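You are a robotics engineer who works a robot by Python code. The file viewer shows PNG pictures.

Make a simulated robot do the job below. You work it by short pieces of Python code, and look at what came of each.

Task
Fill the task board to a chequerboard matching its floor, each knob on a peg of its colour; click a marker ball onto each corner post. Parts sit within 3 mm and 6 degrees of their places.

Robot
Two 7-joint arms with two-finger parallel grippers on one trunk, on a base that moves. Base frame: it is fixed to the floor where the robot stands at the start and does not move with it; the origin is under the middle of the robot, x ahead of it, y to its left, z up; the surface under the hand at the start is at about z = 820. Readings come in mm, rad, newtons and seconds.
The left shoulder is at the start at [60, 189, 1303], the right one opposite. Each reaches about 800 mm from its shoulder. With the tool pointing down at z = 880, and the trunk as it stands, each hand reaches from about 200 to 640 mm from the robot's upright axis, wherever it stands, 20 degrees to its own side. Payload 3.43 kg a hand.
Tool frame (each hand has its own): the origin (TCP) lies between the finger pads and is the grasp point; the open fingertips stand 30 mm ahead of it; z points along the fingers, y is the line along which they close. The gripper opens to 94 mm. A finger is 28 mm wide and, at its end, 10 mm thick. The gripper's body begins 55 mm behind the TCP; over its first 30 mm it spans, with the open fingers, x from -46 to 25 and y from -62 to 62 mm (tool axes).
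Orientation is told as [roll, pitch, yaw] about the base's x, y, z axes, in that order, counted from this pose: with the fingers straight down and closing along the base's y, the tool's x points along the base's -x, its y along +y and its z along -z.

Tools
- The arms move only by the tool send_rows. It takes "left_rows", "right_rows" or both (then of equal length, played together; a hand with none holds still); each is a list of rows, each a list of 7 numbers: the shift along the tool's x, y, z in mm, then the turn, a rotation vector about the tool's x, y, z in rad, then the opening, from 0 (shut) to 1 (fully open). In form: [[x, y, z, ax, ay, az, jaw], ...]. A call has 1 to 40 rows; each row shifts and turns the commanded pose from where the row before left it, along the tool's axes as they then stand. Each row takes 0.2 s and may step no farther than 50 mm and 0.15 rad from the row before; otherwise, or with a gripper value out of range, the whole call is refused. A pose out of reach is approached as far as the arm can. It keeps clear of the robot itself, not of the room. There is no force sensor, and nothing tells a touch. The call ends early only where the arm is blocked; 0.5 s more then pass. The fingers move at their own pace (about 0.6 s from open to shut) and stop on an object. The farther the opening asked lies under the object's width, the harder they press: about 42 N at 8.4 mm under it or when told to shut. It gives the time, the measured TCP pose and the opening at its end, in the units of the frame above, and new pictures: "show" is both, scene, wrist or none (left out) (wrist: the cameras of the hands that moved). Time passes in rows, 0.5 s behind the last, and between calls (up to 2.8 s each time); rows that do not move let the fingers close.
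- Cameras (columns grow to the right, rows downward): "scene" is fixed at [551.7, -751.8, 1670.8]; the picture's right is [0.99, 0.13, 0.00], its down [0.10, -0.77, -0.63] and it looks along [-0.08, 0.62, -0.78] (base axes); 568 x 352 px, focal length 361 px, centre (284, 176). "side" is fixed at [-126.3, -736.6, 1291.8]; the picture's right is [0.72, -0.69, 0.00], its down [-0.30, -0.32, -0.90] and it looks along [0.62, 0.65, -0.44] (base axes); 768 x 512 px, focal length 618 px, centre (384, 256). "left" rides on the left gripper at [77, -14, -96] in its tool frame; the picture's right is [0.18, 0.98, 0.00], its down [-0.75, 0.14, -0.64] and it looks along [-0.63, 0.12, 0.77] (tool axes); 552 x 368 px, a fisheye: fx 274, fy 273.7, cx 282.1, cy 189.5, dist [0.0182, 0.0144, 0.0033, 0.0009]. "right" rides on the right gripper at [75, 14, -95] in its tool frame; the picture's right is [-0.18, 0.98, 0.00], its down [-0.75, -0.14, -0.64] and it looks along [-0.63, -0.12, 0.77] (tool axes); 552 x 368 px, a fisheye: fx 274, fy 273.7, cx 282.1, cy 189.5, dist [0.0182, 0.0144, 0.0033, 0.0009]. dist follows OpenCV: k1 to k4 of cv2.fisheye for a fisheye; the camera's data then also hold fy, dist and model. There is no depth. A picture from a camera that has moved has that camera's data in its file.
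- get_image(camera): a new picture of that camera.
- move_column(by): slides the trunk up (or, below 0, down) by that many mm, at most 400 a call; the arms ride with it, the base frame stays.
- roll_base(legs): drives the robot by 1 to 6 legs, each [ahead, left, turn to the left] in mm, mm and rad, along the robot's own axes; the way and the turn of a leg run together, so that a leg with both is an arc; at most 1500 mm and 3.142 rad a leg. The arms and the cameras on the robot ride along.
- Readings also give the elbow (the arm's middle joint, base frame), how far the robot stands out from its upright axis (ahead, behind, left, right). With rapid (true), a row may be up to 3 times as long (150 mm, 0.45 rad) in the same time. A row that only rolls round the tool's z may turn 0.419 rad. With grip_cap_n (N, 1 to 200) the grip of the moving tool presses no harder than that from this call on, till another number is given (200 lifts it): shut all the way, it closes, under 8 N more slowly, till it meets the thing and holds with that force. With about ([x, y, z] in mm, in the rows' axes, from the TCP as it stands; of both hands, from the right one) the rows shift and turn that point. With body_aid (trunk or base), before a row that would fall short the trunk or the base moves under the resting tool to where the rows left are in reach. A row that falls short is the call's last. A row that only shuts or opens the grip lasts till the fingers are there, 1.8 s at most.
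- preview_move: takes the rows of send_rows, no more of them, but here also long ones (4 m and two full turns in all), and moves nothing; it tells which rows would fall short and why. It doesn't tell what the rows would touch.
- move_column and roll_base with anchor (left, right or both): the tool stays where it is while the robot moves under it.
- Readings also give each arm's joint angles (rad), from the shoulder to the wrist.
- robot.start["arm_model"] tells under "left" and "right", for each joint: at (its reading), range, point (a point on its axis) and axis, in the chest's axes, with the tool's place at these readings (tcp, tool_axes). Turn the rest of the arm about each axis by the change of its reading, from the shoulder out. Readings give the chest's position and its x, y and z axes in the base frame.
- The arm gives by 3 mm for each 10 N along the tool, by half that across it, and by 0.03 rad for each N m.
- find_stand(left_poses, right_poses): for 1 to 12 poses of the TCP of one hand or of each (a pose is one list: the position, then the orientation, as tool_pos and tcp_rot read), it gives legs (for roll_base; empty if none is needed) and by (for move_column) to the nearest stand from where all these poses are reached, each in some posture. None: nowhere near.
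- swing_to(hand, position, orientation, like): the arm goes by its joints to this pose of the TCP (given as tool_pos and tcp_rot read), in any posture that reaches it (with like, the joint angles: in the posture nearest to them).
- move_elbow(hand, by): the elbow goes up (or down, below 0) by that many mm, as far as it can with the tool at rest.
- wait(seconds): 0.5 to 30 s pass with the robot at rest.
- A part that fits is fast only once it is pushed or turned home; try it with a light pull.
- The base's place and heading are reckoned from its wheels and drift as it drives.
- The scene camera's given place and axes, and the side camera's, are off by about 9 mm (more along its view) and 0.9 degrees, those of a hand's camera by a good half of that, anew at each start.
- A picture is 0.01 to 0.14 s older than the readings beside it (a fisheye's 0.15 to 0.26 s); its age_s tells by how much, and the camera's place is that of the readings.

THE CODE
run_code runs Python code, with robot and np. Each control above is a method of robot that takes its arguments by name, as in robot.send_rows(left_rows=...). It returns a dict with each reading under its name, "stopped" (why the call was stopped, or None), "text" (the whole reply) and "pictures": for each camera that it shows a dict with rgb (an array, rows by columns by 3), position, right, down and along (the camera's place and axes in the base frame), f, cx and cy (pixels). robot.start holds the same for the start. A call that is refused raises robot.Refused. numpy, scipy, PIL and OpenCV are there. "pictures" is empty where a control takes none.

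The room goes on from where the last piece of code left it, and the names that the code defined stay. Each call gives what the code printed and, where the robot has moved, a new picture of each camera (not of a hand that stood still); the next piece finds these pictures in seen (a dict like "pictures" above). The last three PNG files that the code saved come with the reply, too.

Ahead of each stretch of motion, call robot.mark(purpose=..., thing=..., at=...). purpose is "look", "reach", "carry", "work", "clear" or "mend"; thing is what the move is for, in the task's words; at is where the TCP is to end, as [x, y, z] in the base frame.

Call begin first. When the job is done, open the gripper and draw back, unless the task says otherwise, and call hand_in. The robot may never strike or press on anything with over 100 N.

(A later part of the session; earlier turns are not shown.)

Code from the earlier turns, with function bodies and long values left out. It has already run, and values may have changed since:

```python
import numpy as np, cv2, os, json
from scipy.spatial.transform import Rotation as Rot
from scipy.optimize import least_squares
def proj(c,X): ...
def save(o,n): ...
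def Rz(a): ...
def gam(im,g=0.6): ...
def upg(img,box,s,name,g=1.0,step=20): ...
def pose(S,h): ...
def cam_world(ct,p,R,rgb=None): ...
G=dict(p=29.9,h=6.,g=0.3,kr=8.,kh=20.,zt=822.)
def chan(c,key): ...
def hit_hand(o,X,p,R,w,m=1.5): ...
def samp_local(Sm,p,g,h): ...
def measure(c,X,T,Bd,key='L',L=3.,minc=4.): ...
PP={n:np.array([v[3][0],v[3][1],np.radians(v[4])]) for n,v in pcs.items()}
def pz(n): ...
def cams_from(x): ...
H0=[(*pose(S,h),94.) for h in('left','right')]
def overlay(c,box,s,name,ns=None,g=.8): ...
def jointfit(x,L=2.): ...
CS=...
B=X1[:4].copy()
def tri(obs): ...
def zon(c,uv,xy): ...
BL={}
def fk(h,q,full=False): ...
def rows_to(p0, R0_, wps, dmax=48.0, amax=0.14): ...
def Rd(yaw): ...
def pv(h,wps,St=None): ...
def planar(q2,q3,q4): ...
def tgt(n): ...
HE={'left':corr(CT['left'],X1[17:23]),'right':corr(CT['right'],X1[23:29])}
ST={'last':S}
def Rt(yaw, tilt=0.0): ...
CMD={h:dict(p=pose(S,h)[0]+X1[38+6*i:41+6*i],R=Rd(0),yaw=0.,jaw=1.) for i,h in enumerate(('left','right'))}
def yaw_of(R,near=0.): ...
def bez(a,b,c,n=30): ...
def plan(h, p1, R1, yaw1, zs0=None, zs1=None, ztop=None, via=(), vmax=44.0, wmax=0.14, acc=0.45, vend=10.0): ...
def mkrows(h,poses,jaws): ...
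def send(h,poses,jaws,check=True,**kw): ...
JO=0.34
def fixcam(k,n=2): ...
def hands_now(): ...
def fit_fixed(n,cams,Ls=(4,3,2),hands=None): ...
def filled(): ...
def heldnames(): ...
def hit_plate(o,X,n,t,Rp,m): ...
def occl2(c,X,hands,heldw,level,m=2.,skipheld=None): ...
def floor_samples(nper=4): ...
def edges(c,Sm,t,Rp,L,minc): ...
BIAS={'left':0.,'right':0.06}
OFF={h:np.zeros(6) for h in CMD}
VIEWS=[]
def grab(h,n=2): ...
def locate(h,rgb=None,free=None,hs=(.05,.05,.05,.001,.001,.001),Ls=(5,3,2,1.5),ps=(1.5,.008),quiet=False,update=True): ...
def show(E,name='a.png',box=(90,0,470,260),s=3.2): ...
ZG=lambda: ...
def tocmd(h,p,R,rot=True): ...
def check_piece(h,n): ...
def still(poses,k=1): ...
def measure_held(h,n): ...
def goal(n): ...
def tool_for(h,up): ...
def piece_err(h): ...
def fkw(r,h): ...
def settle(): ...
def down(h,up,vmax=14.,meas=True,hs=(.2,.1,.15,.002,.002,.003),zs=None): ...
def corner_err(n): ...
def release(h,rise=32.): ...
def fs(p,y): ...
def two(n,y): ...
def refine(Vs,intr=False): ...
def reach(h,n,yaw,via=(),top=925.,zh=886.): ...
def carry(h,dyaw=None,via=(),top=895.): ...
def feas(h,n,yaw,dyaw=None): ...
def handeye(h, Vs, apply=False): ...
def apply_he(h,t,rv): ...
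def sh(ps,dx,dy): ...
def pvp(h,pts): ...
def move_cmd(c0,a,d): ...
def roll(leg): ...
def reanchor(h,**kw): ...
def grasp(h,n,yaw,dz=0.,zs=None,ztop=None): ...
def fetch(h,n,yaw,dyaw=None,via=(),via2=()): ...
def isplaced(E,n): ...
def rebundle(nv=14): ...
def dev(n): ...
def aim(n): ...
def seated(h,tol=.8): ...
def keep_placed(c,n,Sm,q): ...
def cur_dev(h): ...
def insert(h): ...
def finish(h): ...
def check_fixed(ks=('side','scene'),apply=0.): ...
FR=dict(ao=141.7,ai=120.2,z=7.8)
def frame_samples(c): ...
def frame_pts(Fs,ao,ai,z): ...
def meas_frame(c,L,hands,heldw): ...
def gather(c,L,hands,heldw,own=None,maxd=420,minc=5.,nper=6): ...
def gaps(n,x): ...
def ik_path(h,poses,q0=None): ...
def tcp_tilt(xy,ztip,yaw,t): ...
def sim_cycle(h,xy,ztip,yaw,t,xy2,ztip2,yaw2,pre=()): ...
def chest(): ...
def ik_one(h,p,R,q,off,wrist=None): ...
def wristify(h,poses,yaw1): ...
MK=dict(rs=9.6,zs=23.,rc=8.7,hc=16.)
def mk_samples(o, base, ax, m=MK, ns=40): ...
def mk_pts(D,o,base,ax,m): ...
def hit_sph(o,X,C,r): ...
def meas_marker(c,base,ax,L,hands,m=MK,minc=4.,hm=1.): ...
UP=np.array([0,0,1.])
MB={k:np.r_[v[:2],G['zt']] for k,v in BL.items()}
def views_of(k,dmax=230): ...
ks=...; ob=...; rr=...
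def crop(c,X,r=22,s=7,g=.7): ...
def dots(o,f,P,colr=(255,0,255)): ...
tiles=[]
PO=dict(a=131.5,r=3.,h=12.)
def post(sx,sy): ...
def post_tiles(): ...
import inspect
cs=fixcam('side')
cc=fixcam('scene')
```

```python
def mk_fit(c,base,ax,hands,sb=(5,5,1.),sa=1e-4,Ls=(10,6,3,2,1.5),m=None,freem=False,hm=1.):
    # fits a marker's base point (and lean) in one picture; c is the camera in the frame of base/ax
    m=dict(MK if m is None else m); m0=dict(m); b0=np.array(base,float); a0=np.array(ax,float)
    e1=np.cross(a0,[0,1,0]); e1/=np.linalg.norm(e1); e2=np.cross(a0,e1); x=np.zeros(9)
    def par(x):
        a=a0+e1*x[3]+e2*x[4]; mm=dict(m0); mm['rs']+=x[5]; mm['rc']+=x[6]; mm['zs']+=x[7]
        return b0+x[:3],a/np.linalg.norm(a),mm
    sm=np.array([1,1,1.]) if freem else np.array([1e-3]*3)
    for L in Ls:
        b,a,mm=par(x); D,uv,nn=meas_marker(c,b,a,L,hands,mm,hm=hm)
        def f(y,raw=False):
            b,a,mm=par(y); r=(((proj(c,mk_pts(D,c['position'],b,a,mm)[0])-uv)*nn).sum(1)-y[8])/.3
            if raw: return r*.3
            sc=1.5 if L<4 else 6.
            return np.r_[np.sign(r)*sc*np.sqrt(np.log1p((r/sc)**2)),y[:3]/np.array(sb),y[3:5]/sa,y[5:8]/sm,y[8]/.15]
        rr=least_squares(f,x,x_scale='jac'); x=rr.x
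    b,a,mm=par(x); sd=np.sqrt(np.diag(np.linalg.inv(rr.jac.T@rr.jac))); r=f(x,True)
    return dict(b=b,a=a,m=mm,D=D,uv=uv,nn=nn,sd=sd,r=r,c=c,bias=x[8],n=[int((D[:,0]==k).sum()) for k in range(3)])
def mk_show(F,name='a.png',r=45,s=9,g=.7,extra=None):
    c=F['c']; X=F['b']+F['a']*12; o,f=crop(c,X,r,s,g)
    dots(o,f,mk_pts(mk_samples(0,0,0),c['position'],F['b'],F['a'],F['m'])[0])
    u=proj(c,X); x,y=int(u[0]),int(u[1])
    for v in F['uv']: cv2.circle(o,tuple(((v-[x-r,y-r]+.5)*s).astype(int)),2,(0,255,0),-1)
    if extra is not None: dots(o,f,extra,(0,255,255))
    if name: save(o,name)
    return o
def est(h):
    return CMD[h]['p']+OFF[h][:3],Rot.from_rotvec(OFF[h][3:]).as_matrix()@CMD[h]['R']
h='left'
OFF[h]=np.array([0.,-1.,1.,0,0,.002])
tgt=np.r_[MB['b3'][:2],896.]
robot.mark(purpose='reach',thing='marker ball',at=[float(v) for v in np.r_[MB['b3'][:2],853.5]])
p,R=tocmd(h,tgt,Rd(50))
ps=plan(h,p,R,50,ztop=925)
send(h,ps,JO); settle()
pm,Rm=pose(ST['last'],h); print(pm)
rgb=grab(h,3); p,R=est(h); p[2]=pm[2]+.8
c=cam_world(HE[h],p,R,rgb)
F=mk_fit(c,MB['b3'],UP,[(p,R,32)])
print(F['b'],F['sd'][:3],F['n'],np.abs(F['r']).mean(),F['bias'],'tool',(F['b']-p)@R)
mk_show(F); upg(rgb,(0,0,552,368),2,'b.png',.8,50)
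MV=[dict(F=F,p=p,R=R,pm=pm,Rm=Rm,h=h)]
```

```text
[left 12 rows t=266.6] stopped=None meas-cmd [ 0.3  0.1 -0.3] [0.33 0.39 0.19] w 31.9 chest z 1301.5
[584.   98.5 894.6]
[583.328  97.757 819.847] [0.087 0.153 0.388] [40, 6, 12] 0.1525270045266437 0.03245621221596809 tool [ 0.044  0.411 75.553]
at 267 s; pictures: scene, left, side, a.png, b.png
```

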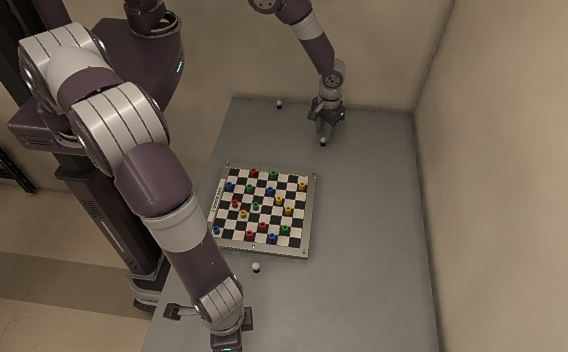

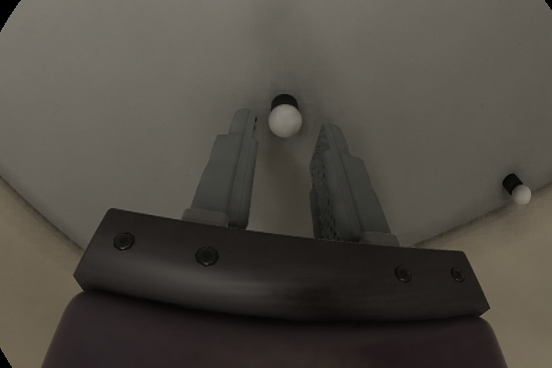

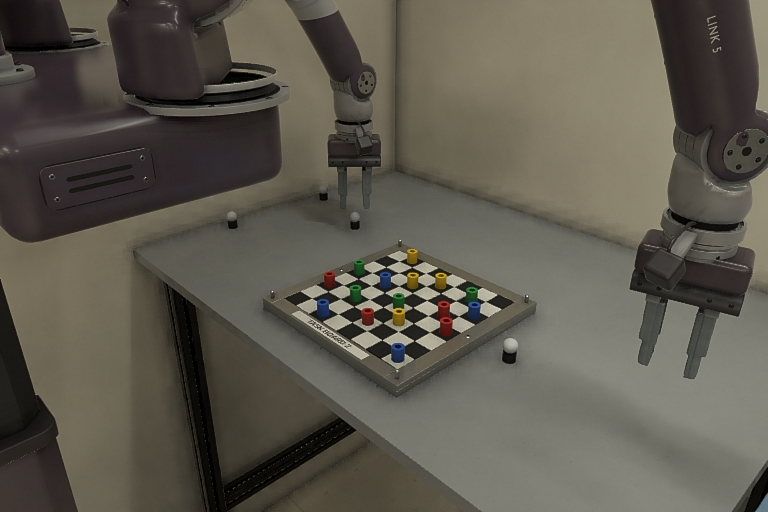

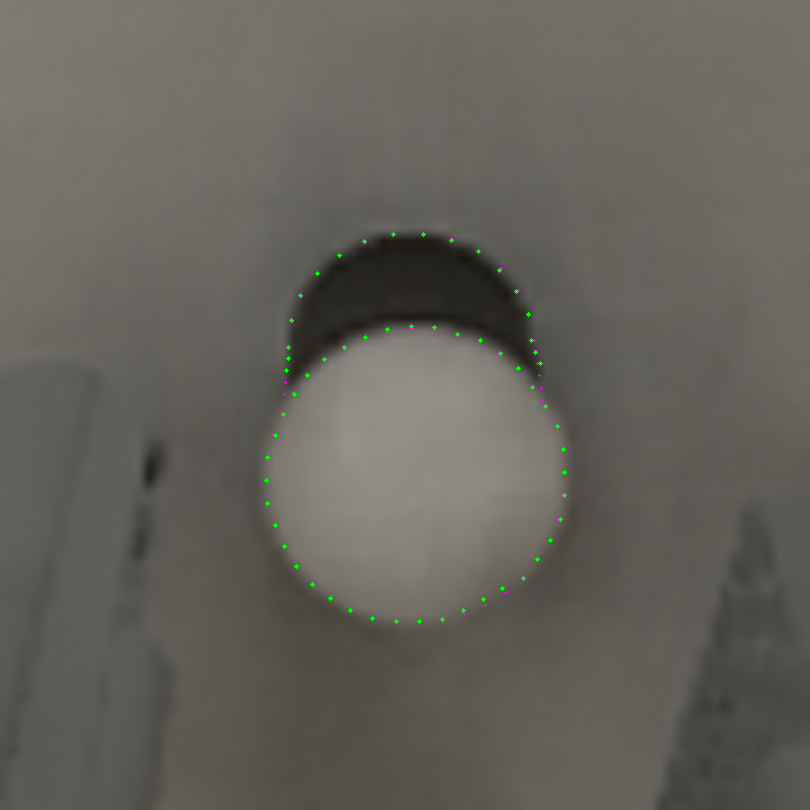

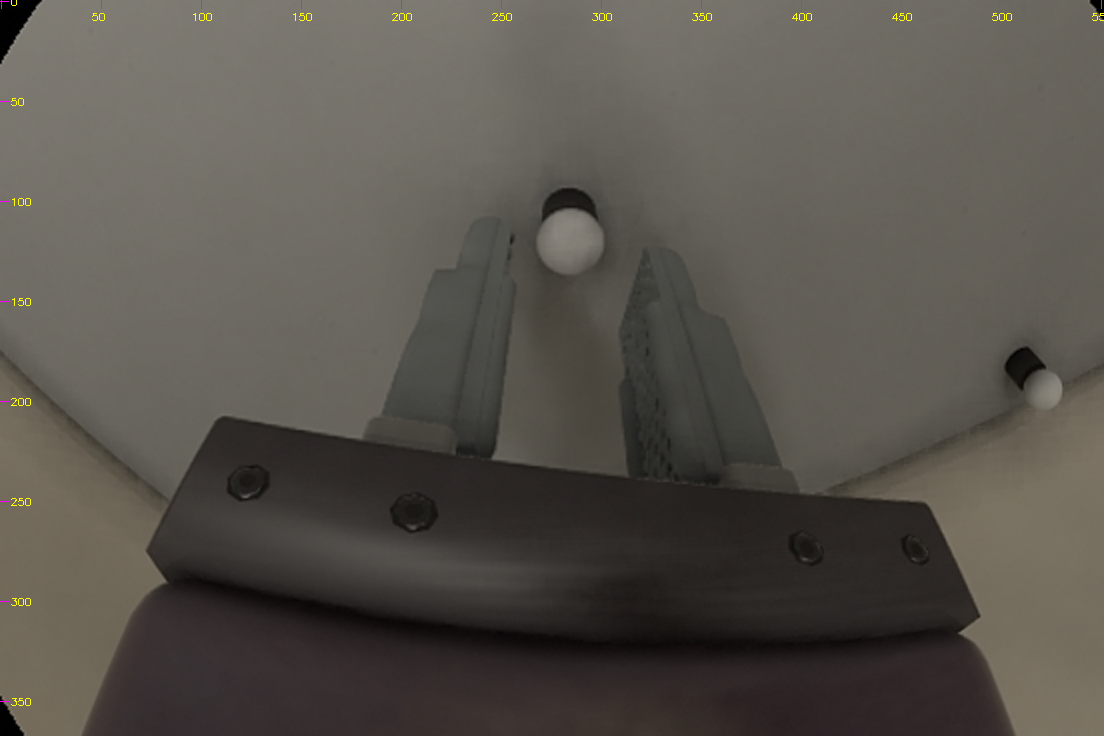

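```python
h='left'
t=(F['b']-p)@R
p1=CMD[h]['p']+(F['b']+[0,0,34.]-p)
send(h,plan(h,p1,CMD[h]['R'],CMD[h]['yaw']),JO); settle()
pm,Rm=pose(ST['last'],h); print(pm)
rgb=grab(h,3); p,R=est(h); p[2]=pm[2]+.8
c=cam_world(HE[h],p,R,rgb)
F=mk_fit(c,F['b'],UP,[(p,R,32)])
print(F['b'],F['sd'][:3],F['n'],np.abs(F['r']).mean(),F['bias'],'tool',(F['b']-p)@R)
MV.append(dict(F=F,p=p,R=R,pm=pm,Rm=Rm,h=h))
o1=mk_show(F,None)
t=(F['b']-p)@R
if abs(t[0])<2.5 and abs(t[1])<2 and 32<t[2]<37:
    send(h,[(CMD[h]['p'],CMD[h]['R'])],0.,grip_cap_n=200); settle()
    w=ST['last'][h+'_grip_width']; pm,Rm=pose(ST['last'],h); print(w,pm)
    rgb=grab(h,3); c=cam_world(HE[h],p,R,rgb)
    F=mk_fit(c,F['b'],UP,[(p,R,w)])
    print(F['b'],F['sd'][:3],F['n'],np.abs(F['r']).mean(),F['bias'],'tool',(F['b']-p)@R)
    MV.append(dict(F=F,p=p,R=R,pm=pm,Rm=Rm,h=h))
    o1=np.hstack([o1,mk_show(F,None)])
save(o1,'a.png')
```

```text
[left 4 rows t=268.1] stopped=None meas-cmd [-0.   0.3  1.3] [0.29 0.43 0.13] w 31.9 chest z 1301.5
[583.1  99.1 854.9]
[583.279  96.939 820.913] [0.07  0.133 0.245] [39, 4, 11] 0.1718535777878573 0.10158642976914192 tool [ 0.658 -0.488 34.787]
[left 1 rows t=269.2] stopped=None meas-cmd [-0.2  0.3  1.6] [0.38 0.36 0.13] w 17.8 chest z 1301.5
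17.6 [583.1  99.1 855. ]
[582.917  97.014 821.335] [0.11  0.254 0.478] [13, 0, 9] 0.1545689389110056 0.11129358581559283 tool [ 0.834 -0.163 34.365]
at 270 s; pictures: scene, left, side, a.png
```

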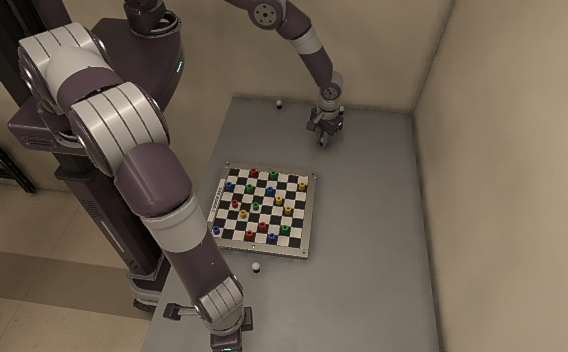

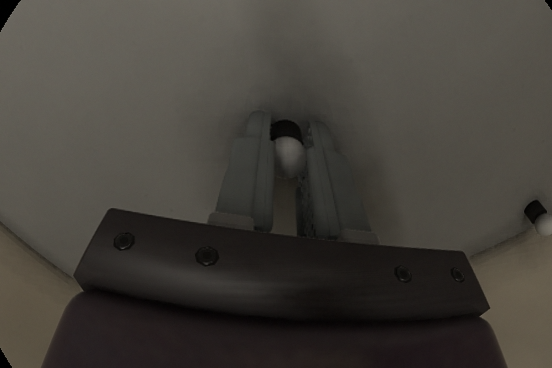

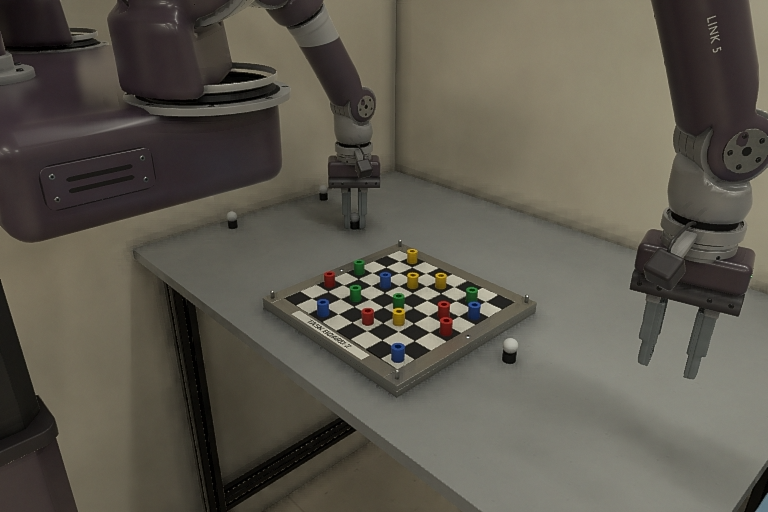

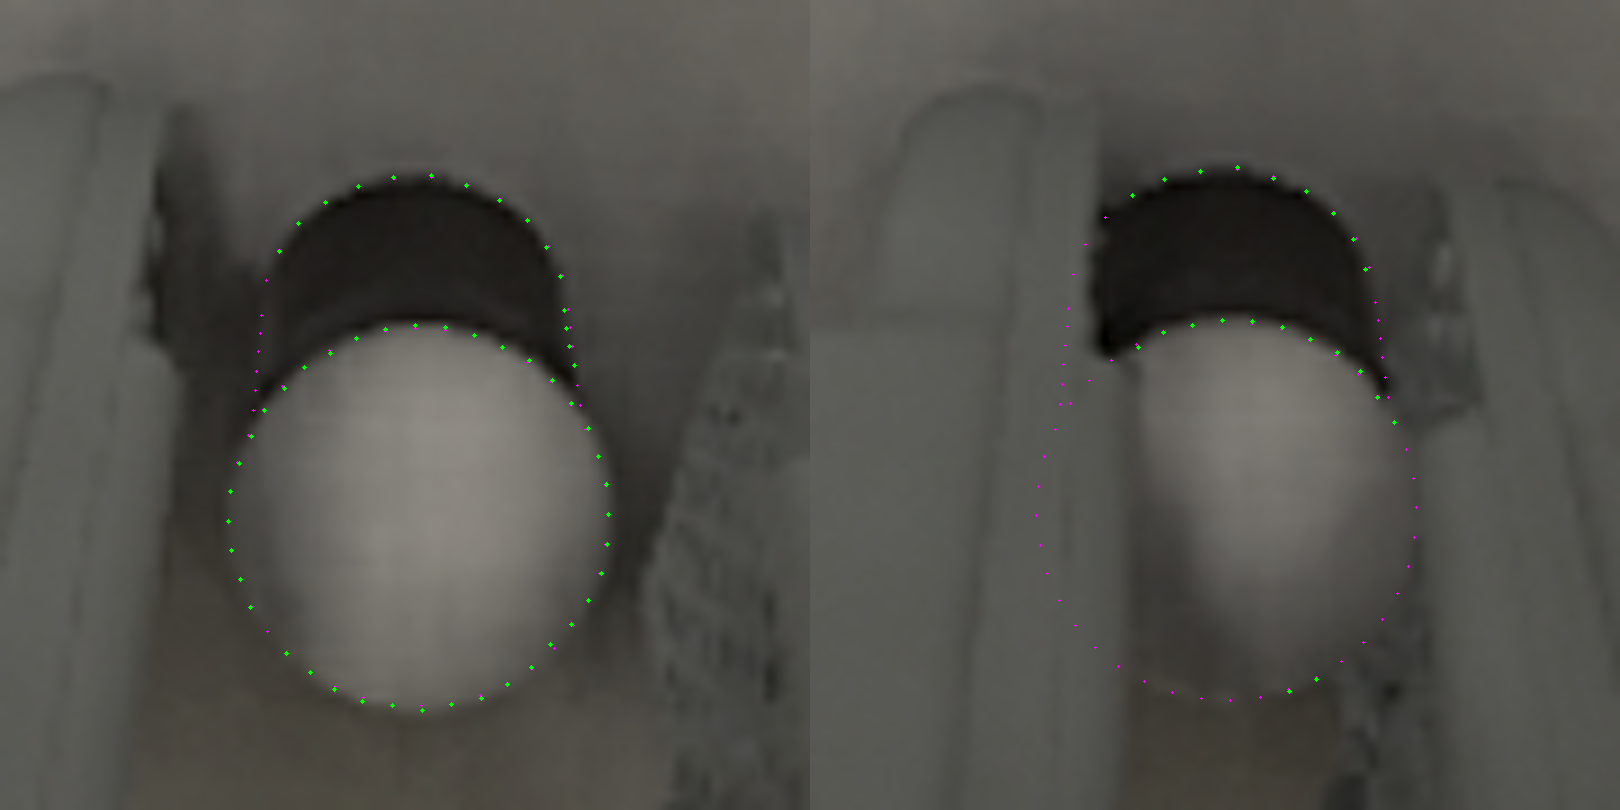

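```python
h='left'
HM={'left':dict(t=np.array([.3,-.1,35.3]),a=np.array([0,0,-1.])),'right':None}
BL.pop('b3',None)
P=post(-1,-1); print(P)
OFF[h]=np.array([1.2,-.3,1.5,0,0,.001])
Rg=Rd(45)
robot.mark(purpose='carry',thing='marker ball to the corner post',at=[float(v) for v in P+[0,0,35.]])
p,R=tocmd(h,P+[0,0,39.]-Rg@HM[h]['t'],Rg)
ps=plan(h,p,R,45,zs0=875,ztop=935)
print(np.array([q[0] for q in ps]).round(0))
send(h,ps,0.); settle()
E=locate(h,ps=(3,.008),Ls=(8,5,3,2,1.5))
def held_fit(h,E,free=.6):
    H=HM[h]; c=dict(HE[h]); c['rgb']=E['cam']['rgb']
    F=mk_fit(c,H['t'],H['a'],[(np.zeros(3),np.eye(3),ST['last'][h+'_grip_width'])],sb=(free,free,.15),sa=.02,Ls=(3,2,1.5))
    print(' held',F['b'].round(2),F['a'].round(3),F['n'],np.abs(F['r']).mean().round(2)); return F
Fh=held_fit(h,E)
def postpts(P,o):
    a=np.linspace(0,2*np.pi,20,endpoint=False); ring=np.c_[np.cos(a),np.sin(a),0*a]*PO['r']
    return np.r_[P+ring,P+ring+[0,0,PO['h']]]
o,f=crop(E['cam'],P+[0,0,10],45,9); dots(o,f,postpts(P,None))
save(np.hstack([o,mk_show(Fh,None)]),'a.png')
show(E,'b.png')
print('base-post',(E['p']+E['R']@HM[h]['t']-P).round(2))
```

```text
[ 297.461 -309.501  836.821]
[[ 583.   99.  866.]
 [ 579.   92.  894.]
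 [ 558.   63.  915.]
 [ 535.   31.  924.]
 [ 512.   -3.  930.]
 [ 488.  -37.  933.]
 [ 464.  -70.  935.]
 [ 440. -104.  935.]
 [ 417. -138.  935.]
 [ 393. -172.  934.]
 [ 369. -206.  933.]
 [ 345. -239.  931.]
 [ 323. -271.  927.]
 [ 308. -293.  922.]
 [ 298. -306.  915.]
 [ 296. -309.  910.]]
[left 16 rows t=273.3] stopped=None meas-cmd [ 1.1 -1.7 -0. ] [0.2  0.04 0.32] w 17.6 chest z 1299.2
 vis-cmd [1.18 0.55 1.77] [-0.04 -0.05  0.24] sd [0.68 0.98 1.05] [0.4  0.35 0.32]
   {'RT5': (4, 0.07), 'YO4': (5, 0.05), 'floor': (4, 0.68)}
 held [ 0.52 -0.12 35.26] [-0.006  0.01  -1.   ] [14, 0, 7] 0.22
base-post [ 0.01  0.83 39.27]
at 274 s; pictures: scene, left, side, a.png, b.png
```

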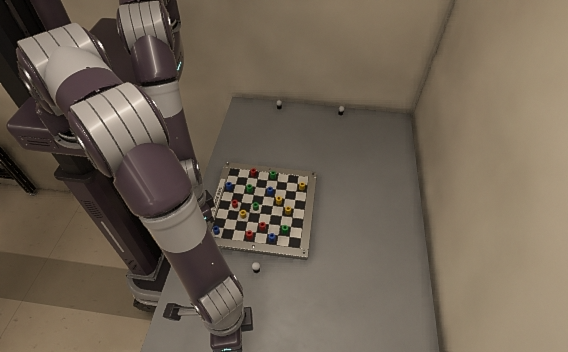

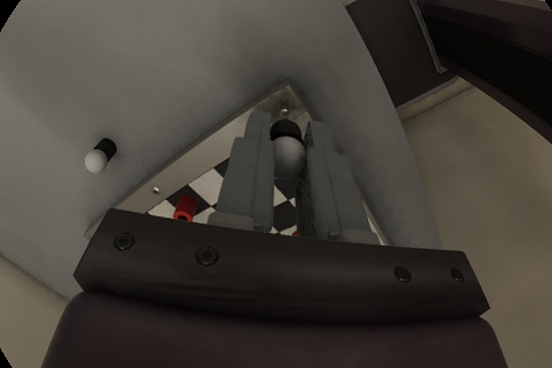

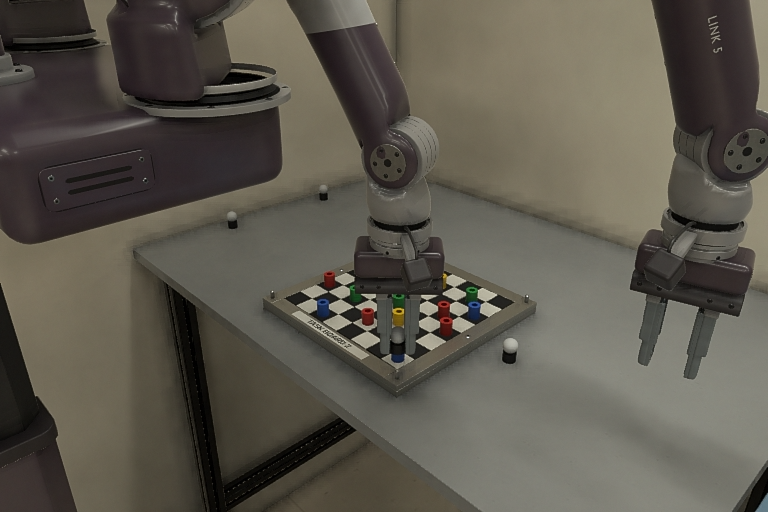

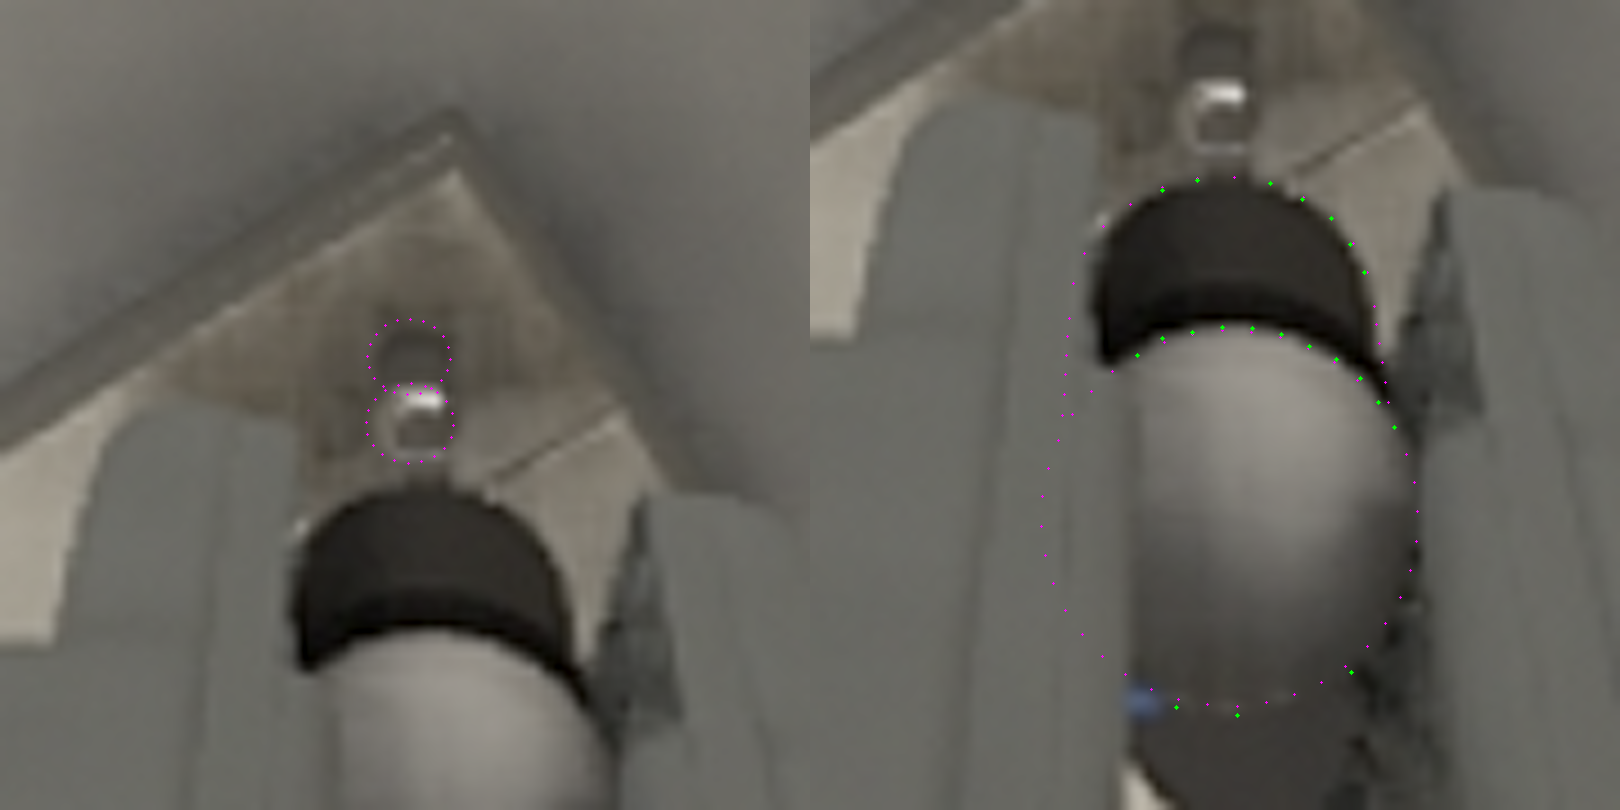

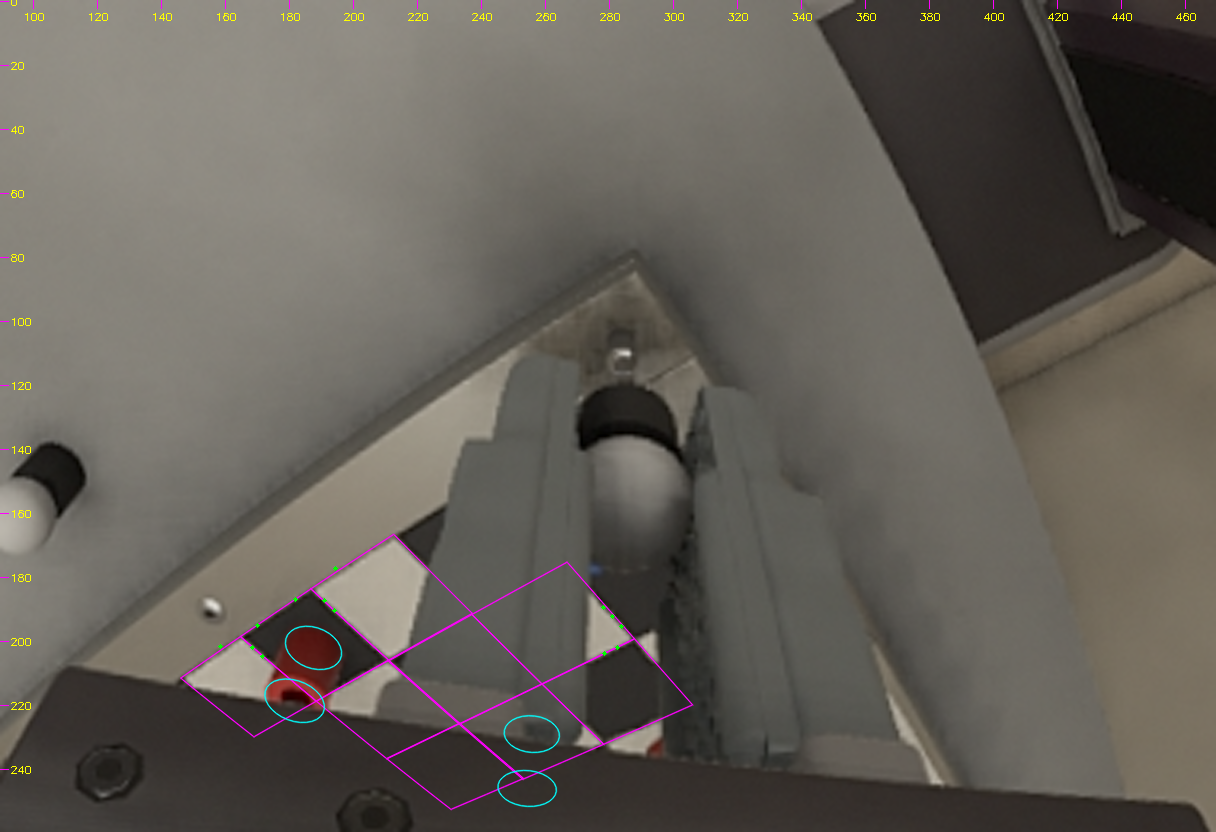

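```python
print(FR,G,B)
def bw(X): return np.asarray(X,float)@Rz(B[3]).T+B[:3]
def frame_lines(a,z,n=120):
    t=np.linspace(-a,a,n); o=np.ones(n)
    return bw(np.r_[np.c_[t,-a*o,z*o],np.c_[t,a*o,z*o],np.c_[-a*o,t,z*o],np.c_[a*o,t,z*o]])
c=E['cam']; box=(200,60,360,180); s=9
o=upg(c['rgb'],box,s,None,.7)
for (a,z,colr) in((142.3,FR['z'],(255,0,255)),(142.3,G['zt']-B[2],(0,255,255)),(120.3,FR['z'],(0,255,0))):
    for u in proj(c,frame_lines(a,z,80)): cv2.circle(o,tuple(((u-box[:2]+.5)*s).astype(int)),1,colr,-1)
save(o,'a.png')
cs=fixcam('side',4)
o,f=crop(cs,P+[0,0,28],36,14,.7); dots(o,f,postpts(P,None))
dots(o,f,mk_pts(mk_samples(0,0,0),cs['position'],E['p']+E['R']@HM[h]['t'],UP,MK)[0],(0,255,0))
save(o,'b.png')
```

```text
{'ao': 142.3, 'ai': 120.3, 'z': 7.3} {'p': np.float64(29.89644827082997), 'h': 7.0, 'g': 0.55, 'kr': 8.0, 'kh': 20.0, 'zt': 819.8} [ 429.452 -178.493  829.521   -0.004]
at 274 s; pictures: a.png, b.png
```

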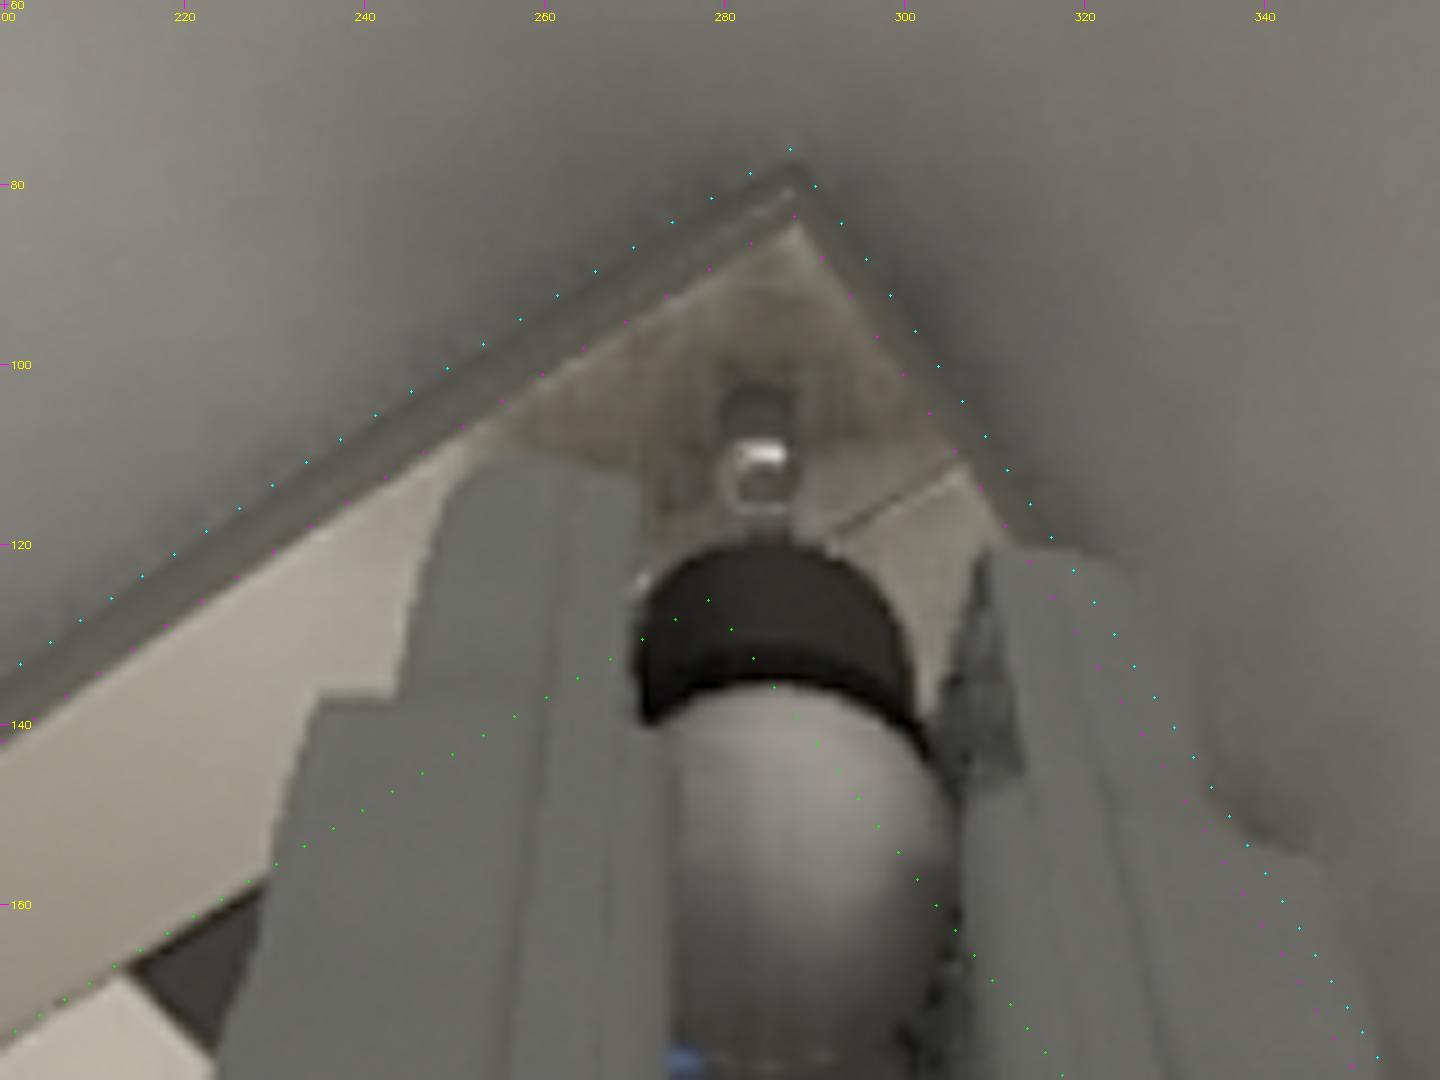

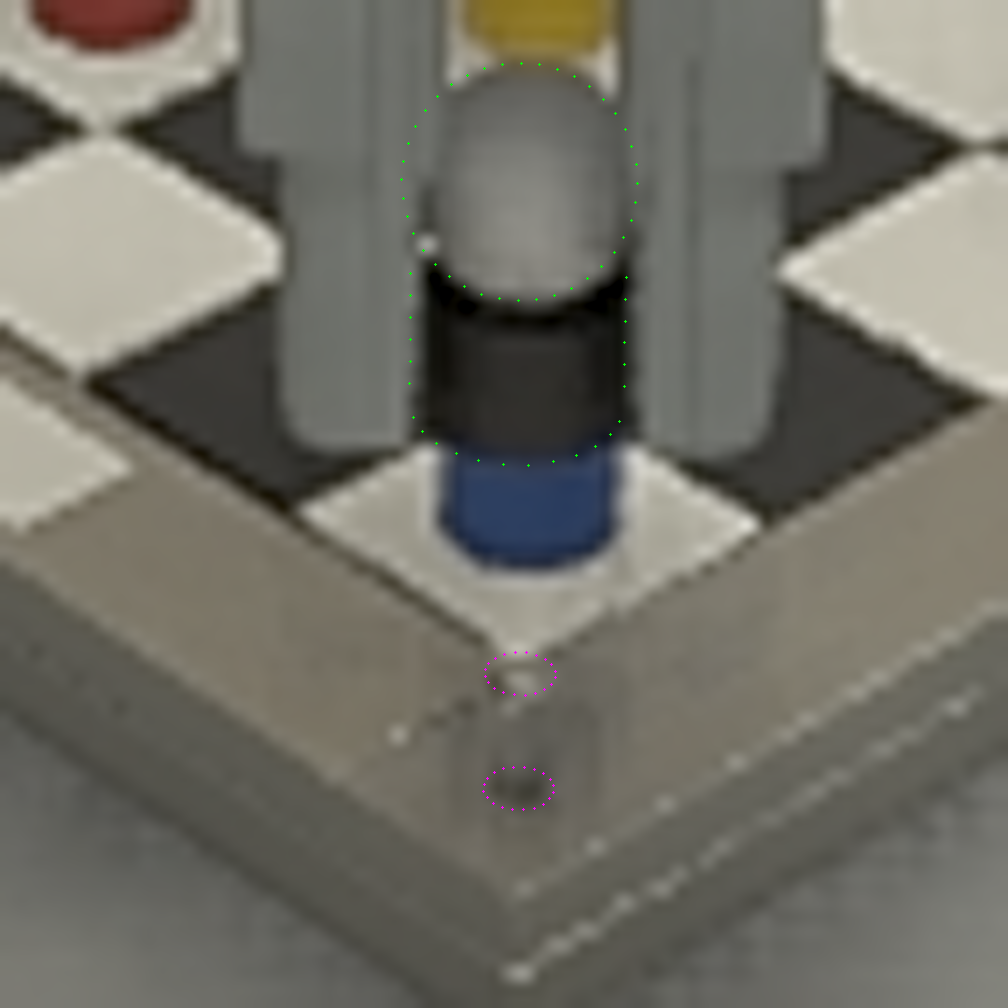

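```python
MOFF={'left':np.array([.7,-.5,.8,-.0014,.0007,.0018]),'right':np.zeros(6)}
rs_=[np.r_[E_['p']-E_['meas'][0],Rot.from_matrix(E_['R']@E_['meas'][1].T).as_rotvec()] for E_ in VIEWS if E_['h']=='right' and E_['sd'][:3].max()<.3][-25:]
MOFF['right']=np.median(rs_,0); print('right',MOFF['right'],np.std(rs_,0))
def outer_samples(sx,sy,span=130):
    t=np.arange(4,span,4.); a=FR['ao']; X=[];T=[];N=[]
    for v in t:
        X.append([sx*(a-v),sy*a,FR['z']]);T.append([1,0,0]);N.append([0,-sy,0])
        X.append([sx*a,sy*(a-v),FR['z']]);T.append([0,1,0]);N.append([-sx,0,0])
    Rb=Rz(B[3]); return bw(X),np.array(T,float)@Rb.T,np.array(N,float)@Rb.T
def cfit(h,sxy,side=True,ts=(.35,.12,.5),sa=.015,Ls=(4,2.5,1.5),name='a.png',post_uv=None,zs=.5,upd=True,held=True,quiet=False):
    H=HM[h]; P=post(*sxy); w=ST['last'][h+'_grip_width']; pm,Rm=pose(ST['last'],h)
    p0=pm+MOFF[h][:3]; R0_=Rot.from_rotvec(MOFF[h][3:]).as_matrix()@Rm
    base=dict(HE[h]); base['rgb']=grab(h,3); chan(base,'L'); cs=fixcam('side',4); o_='left' if h=='right' else 'right'
    e1=np.cross([0,1,0],H['a']); e1/=np.linalg.norm(e1); e2=np.cross(H['a'],e1)
    Xo,To,No=outer_samples(*sxy); x=np.zeros(17)
    def par(x):
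        a=H['a']+e1*x[9]+e2*x[10]; return p0+x[:3],Rot.from_rotvec(x[3:6]).as_matrix()@R0_,H['t']+x[6:9],a/np.linalg.norm(a)
    for L in Ls:
        p,R,t,a=par(x); c=cam_world(base,p,R); hands=[(p,R,w)]
        M=gather(c,L,hands+[(CMD[o_]['p'],CMD[o_]['R'],40)],[],None)
        XW={}
        for k,m in M.items():
            XL=samp_local(m[0],G['p'],G['g'],G['h'])
            X=bw(XL) if k=='floor' else XL@Rz(PP[k][2]).T+np.r_[PP[k][:2],pz(k)]
            ok=np.ones(len(X),bool)
            for zz,rr_ in((2,12),(10,11),(22,11.5)): ok&=~hit_sph(c['position'],X,p+R@(t+a*zz),rr_)
            if ok.any(): XW[k]=(X[ok],m[1][ok],m[2][ok])
        uvo,nno,ok,bb=measure(c,Xo,To,No,'L',L,4.); ok&=~hit_hand(c['position'],Xo,p,R,w,2.5)&(((c['position']-Xo)*No).sum(1)<-12)
        for zz,rr_ in((2,12),(10,11),(22,11.5)): ok&=~hit_sph(c['position'],Xo,p+R@(t+a*zz),rr_)
        ok&=~hit_sph(c['position'],Xo,P+[0,0,10],5)&~hit_sph(c['position'],Xo,P+[0,0,4],5)
        Xk,Nk,uvo,nno=Xo[ok],No[ok],uvo[ok],nno[ok]
        D,uv,nn=meas_marker(base,t,a,L,[(np.zeros(3),np.eye(3),w)])
        Xm=mk_pts(D,base['position'],t,a,MK)[0]; k_=(D[:,0]>0)|((Xm-(t+a*MK['zs']))@a<-1); D,uv,nn=D[k_],uv[k_],nn[k_]
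        Ds,uvs,nns=meas_marker(cs,p+R@t,R@a,min(L,2.),hands,hm=-.8,minc=6.)
        Xm=mk_pts(Ds,cs['position'],p+R@t,R@a,MK)[0]; k_=((Ds[:,0]>0)|((Xm-p-R@(t+a*MK['zs']))@(R@a)<-4))&bool(side); Ds,uvs,nns=Ds[k_],uvs[k_],nns[k_]
        def f(y,parts=False):
            p,R,t,a=par(y); c=cam_world(HE[h],p,R); r={}
            for k,(X,u,n) in XW.items(): r[k]=((proj(c,X)-u)*n).sum(1)/(.6 if k=='floor' else .55)
            r['outer']=((proj(c,Xk+Nk*y[11])-uvo)*nno).sum(1)/.45
            r['held']=(((proj(base,mk_pts(D,base['position'],t,a,MK)[0])-uv)*nn).sum(1)-y[12])/.3
            r['side']=(((proj(cs,mk_pts(Ds,cs['position'],p+R@t,R@a,MK)[0])+y[13:15]-uvs)*nns).sum(1)-y[15])/.25
            if post_uv is not None: r['post']=(proj(c,P+[0,0,PO['h']])-post_uv)/.3
            if parts: return r
            v=np.concatenate(list(r.values())); sc=1.5 if L<3.5 else 4.
            return np.r_[np.sign(v)*sc*np.sqrt(np.log1p((v/sc)**2)),y[:3]/[1.,1.,zs],y[3:6]/.0025,y[6:9]/np.array(ts),y[9:11]/sa,y[11]/.25,y[12]/.15,y[13:15]/.15,y[15]/.15,y[16]]
        rr=least_squares(f,x,x_scale='jac',max_nfev=25); x=rr.x
    p,R,t,a=par(x); c=cam_world(base,p,R); C=np.linalg.inv(rr.jac.T@rr.jac)
    g=lambda y:(lambda q:q[0]+q[1]@q[2])(par(y)); J=np.array([(g(x+np.eye(17)[i]*1e-4)-g(x))/1e-4 for i in range(17)]).T
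    sd=np.sqrt(np.diag(J@C@J.T)); b=p+R@t; parts=f(x,True)
    if not quiet:
        print(' base-post',(b-P).round(2),'sd',sd.round(2),'lean',np.degrees((R@a)[:2]).round(2),'| t',t.round(2),'a',a.round(3))
        print('  tool',p.round(2),'vs readings',x[:3].round(2),np.degrees(x[3:6]).round(2),'vs cmd',(p-CMD[h]['p']).round(2),'nuis',x[11:16].round(2))
        print('  ',{k:(len(v),round(float(np.median(abs(v))),2)) for k,v in parts.items() if len(v)})
    if upd: OFF[h]=np.r_[p-CMD[h]['p'],Rot.from_matrix(R@CMD[h]['R'].T).as_rotvec()]
    Sm=mk_samples(0,0,0)
    o1,f1=crop(c,b*.5+P*.5,50,8); dots(o1,f1,postpts(P,None)); dots(o1,f1,Xk+Nk*x[11],(0,255,255)) if len(Xk) else None; dots(o1,f1,mk_pts(Sm,c['position'],b,R@a,MK)[0],(0,255,0))
    o2,f2=crop(cs,(b+R@a*20)*.5+P*.5,25,16); dots(o2,f2,postpts(P,None)); dots(o2,f2,mk_pts(Sm,cs['position'],b,R@a,MK)[0],(0,255,0))
    if name: save(np.hstack([o1,o2]),name)
    return dict(p=p,R=R,t=t,a=a,b=b,sd=sd,c=c,cs=cs,P=P,pm=pm,Rm=Rm,cmd=CMD[h]['p'].copy(),x=x)
K=cfit('left',(-1,-1),side=False,name=None)
K=cfit('left',(-1,-1))
```

```text
right [ 0.191 -0.071  1.173 -0.     0.001  0.002] [0.88  0.733 0.577 0.002 0.001 0.001]
 base-post [ 0.21  0.45 38.85] sd [0.29 0.32 0.56] lean [-0.51 -0.1 ] | t [ 0.32 -0.11 35.43] a [ 0.005  0.008 -1.   ]
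  tool [ 297.84 -308.87  911.1 ] vs readings [-0.26  2.13  0.6 ] [ 0.08 -0.05 -0.1 ] vs cmd [1.43 0.05 1.48] nuis [0.12 0.03 0.   0.   0.  ]
   {'RT5': (4, 0.36), 'YO4': (5, 0.2), 'floor': (3, 0.21), 'outer': (30, 0.23), 'held': (19, 0.34)}
 base-post [ 0.26  0.27 39.26] sd [0.28 0.3  0.36] lean [-0.35 -0.13] | t [ 0.44 -0.13 35.21] a [ 0.005  0.007 -1.   ]
  tool [ 298.01 -308.96  911.3 ] vs readings [-0.09  2.04  0.8 ] [ 0.09  0.04 -0.05] vs cmd [ 1.6  -0.05  1.68] nuis [ 0.14  0.05  0.13 -0.04 -0.09]
   {'RT5': (4, 0.28), 'YO4': (5, 0.11), 'floor': (3, 1.61), 'outer': (30, 0.22), 'held': (20, 0.4), 'side': (36, 0.52)}
at 274 s; pictures: a.png
```

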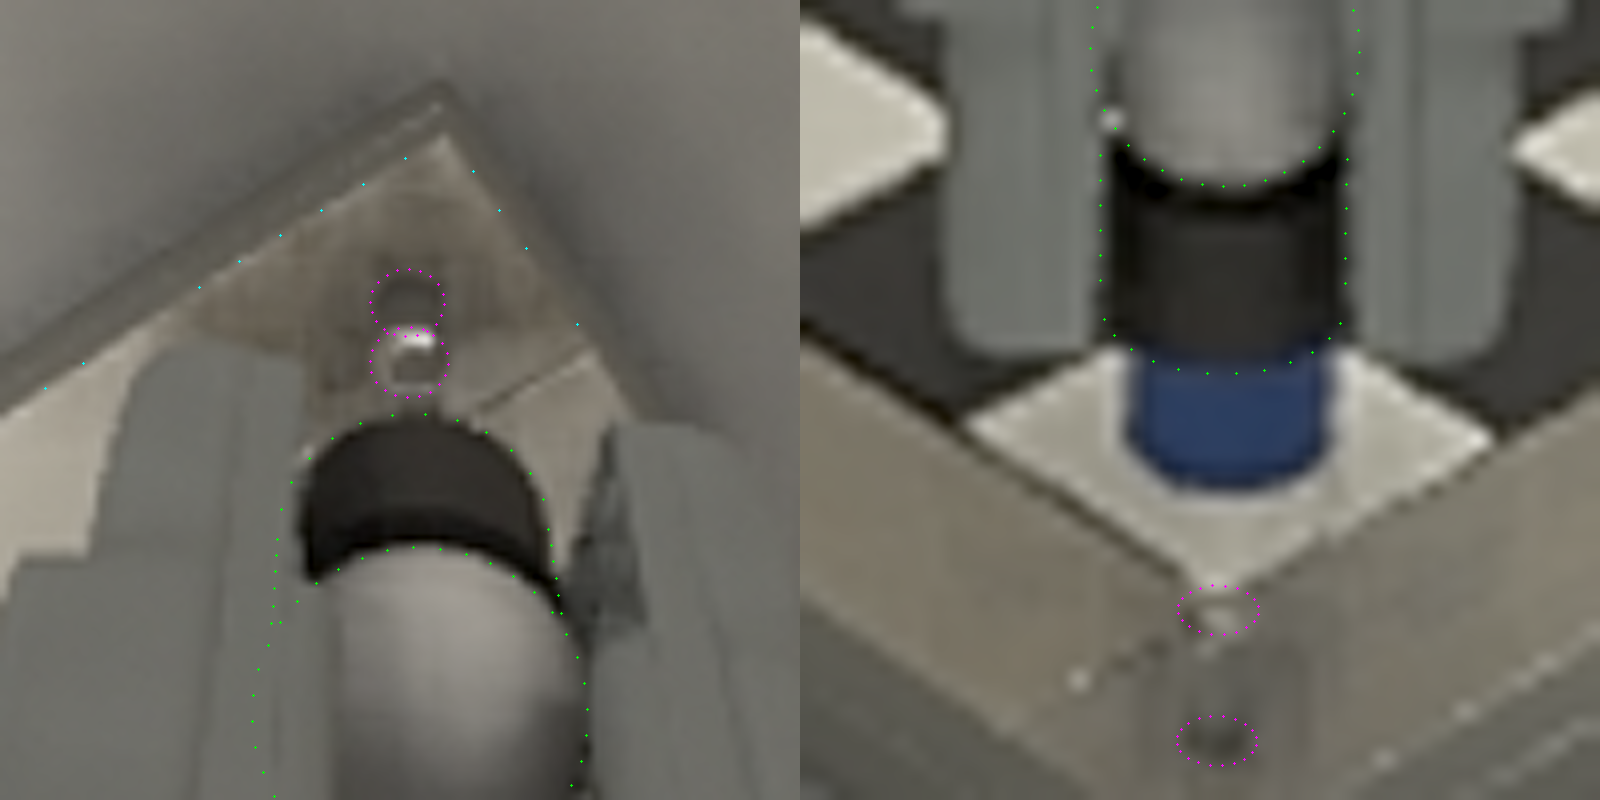

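```python
h='left'
HM[h]['t']=K['t']; HM[h]['a']=K['a']
p1=CMD[h]['p']+(K['P']+[0,0,14.5]-K['b'])
send(h,plan(h,p1,CMD[h]['R'],CMD[h]['yaw'],acc=.3),0.); settle()
K=cfit(h,(-1,-1),ts=(.3,.12,.4)); KS=[K]
```

```text
[left 3 rows t=274.8] stopped=None meas-cmd [ 1.9 -1.4  0.9] [0.2  0.04 0.32] w 17.6 chest z 1299.2
 base-post [ 0.88 -0.59 13.57] sd [0.28 0.31 0.37] lean [-0.52 -0.31] | t [ 0.42 -0.13 35.13] a [ 0.01   0.006 -1.   ]
  tool [ 298.62 -309.81  885.52] vs readings [ 0.12 -0.61  0.02] [0.04 0.03 0.  ] vs cmd [ 2.47 -0.62  0.66] nuis [-0.02 -0.02  0.2   0.03  0.01]
   {'YO4': (5, 0.05), 'outer': (21, 0.18), 'held': (20, 0.33), 'side': (37, 0.24)}
at 275 s; pictures: scene, left, side, a.png
```

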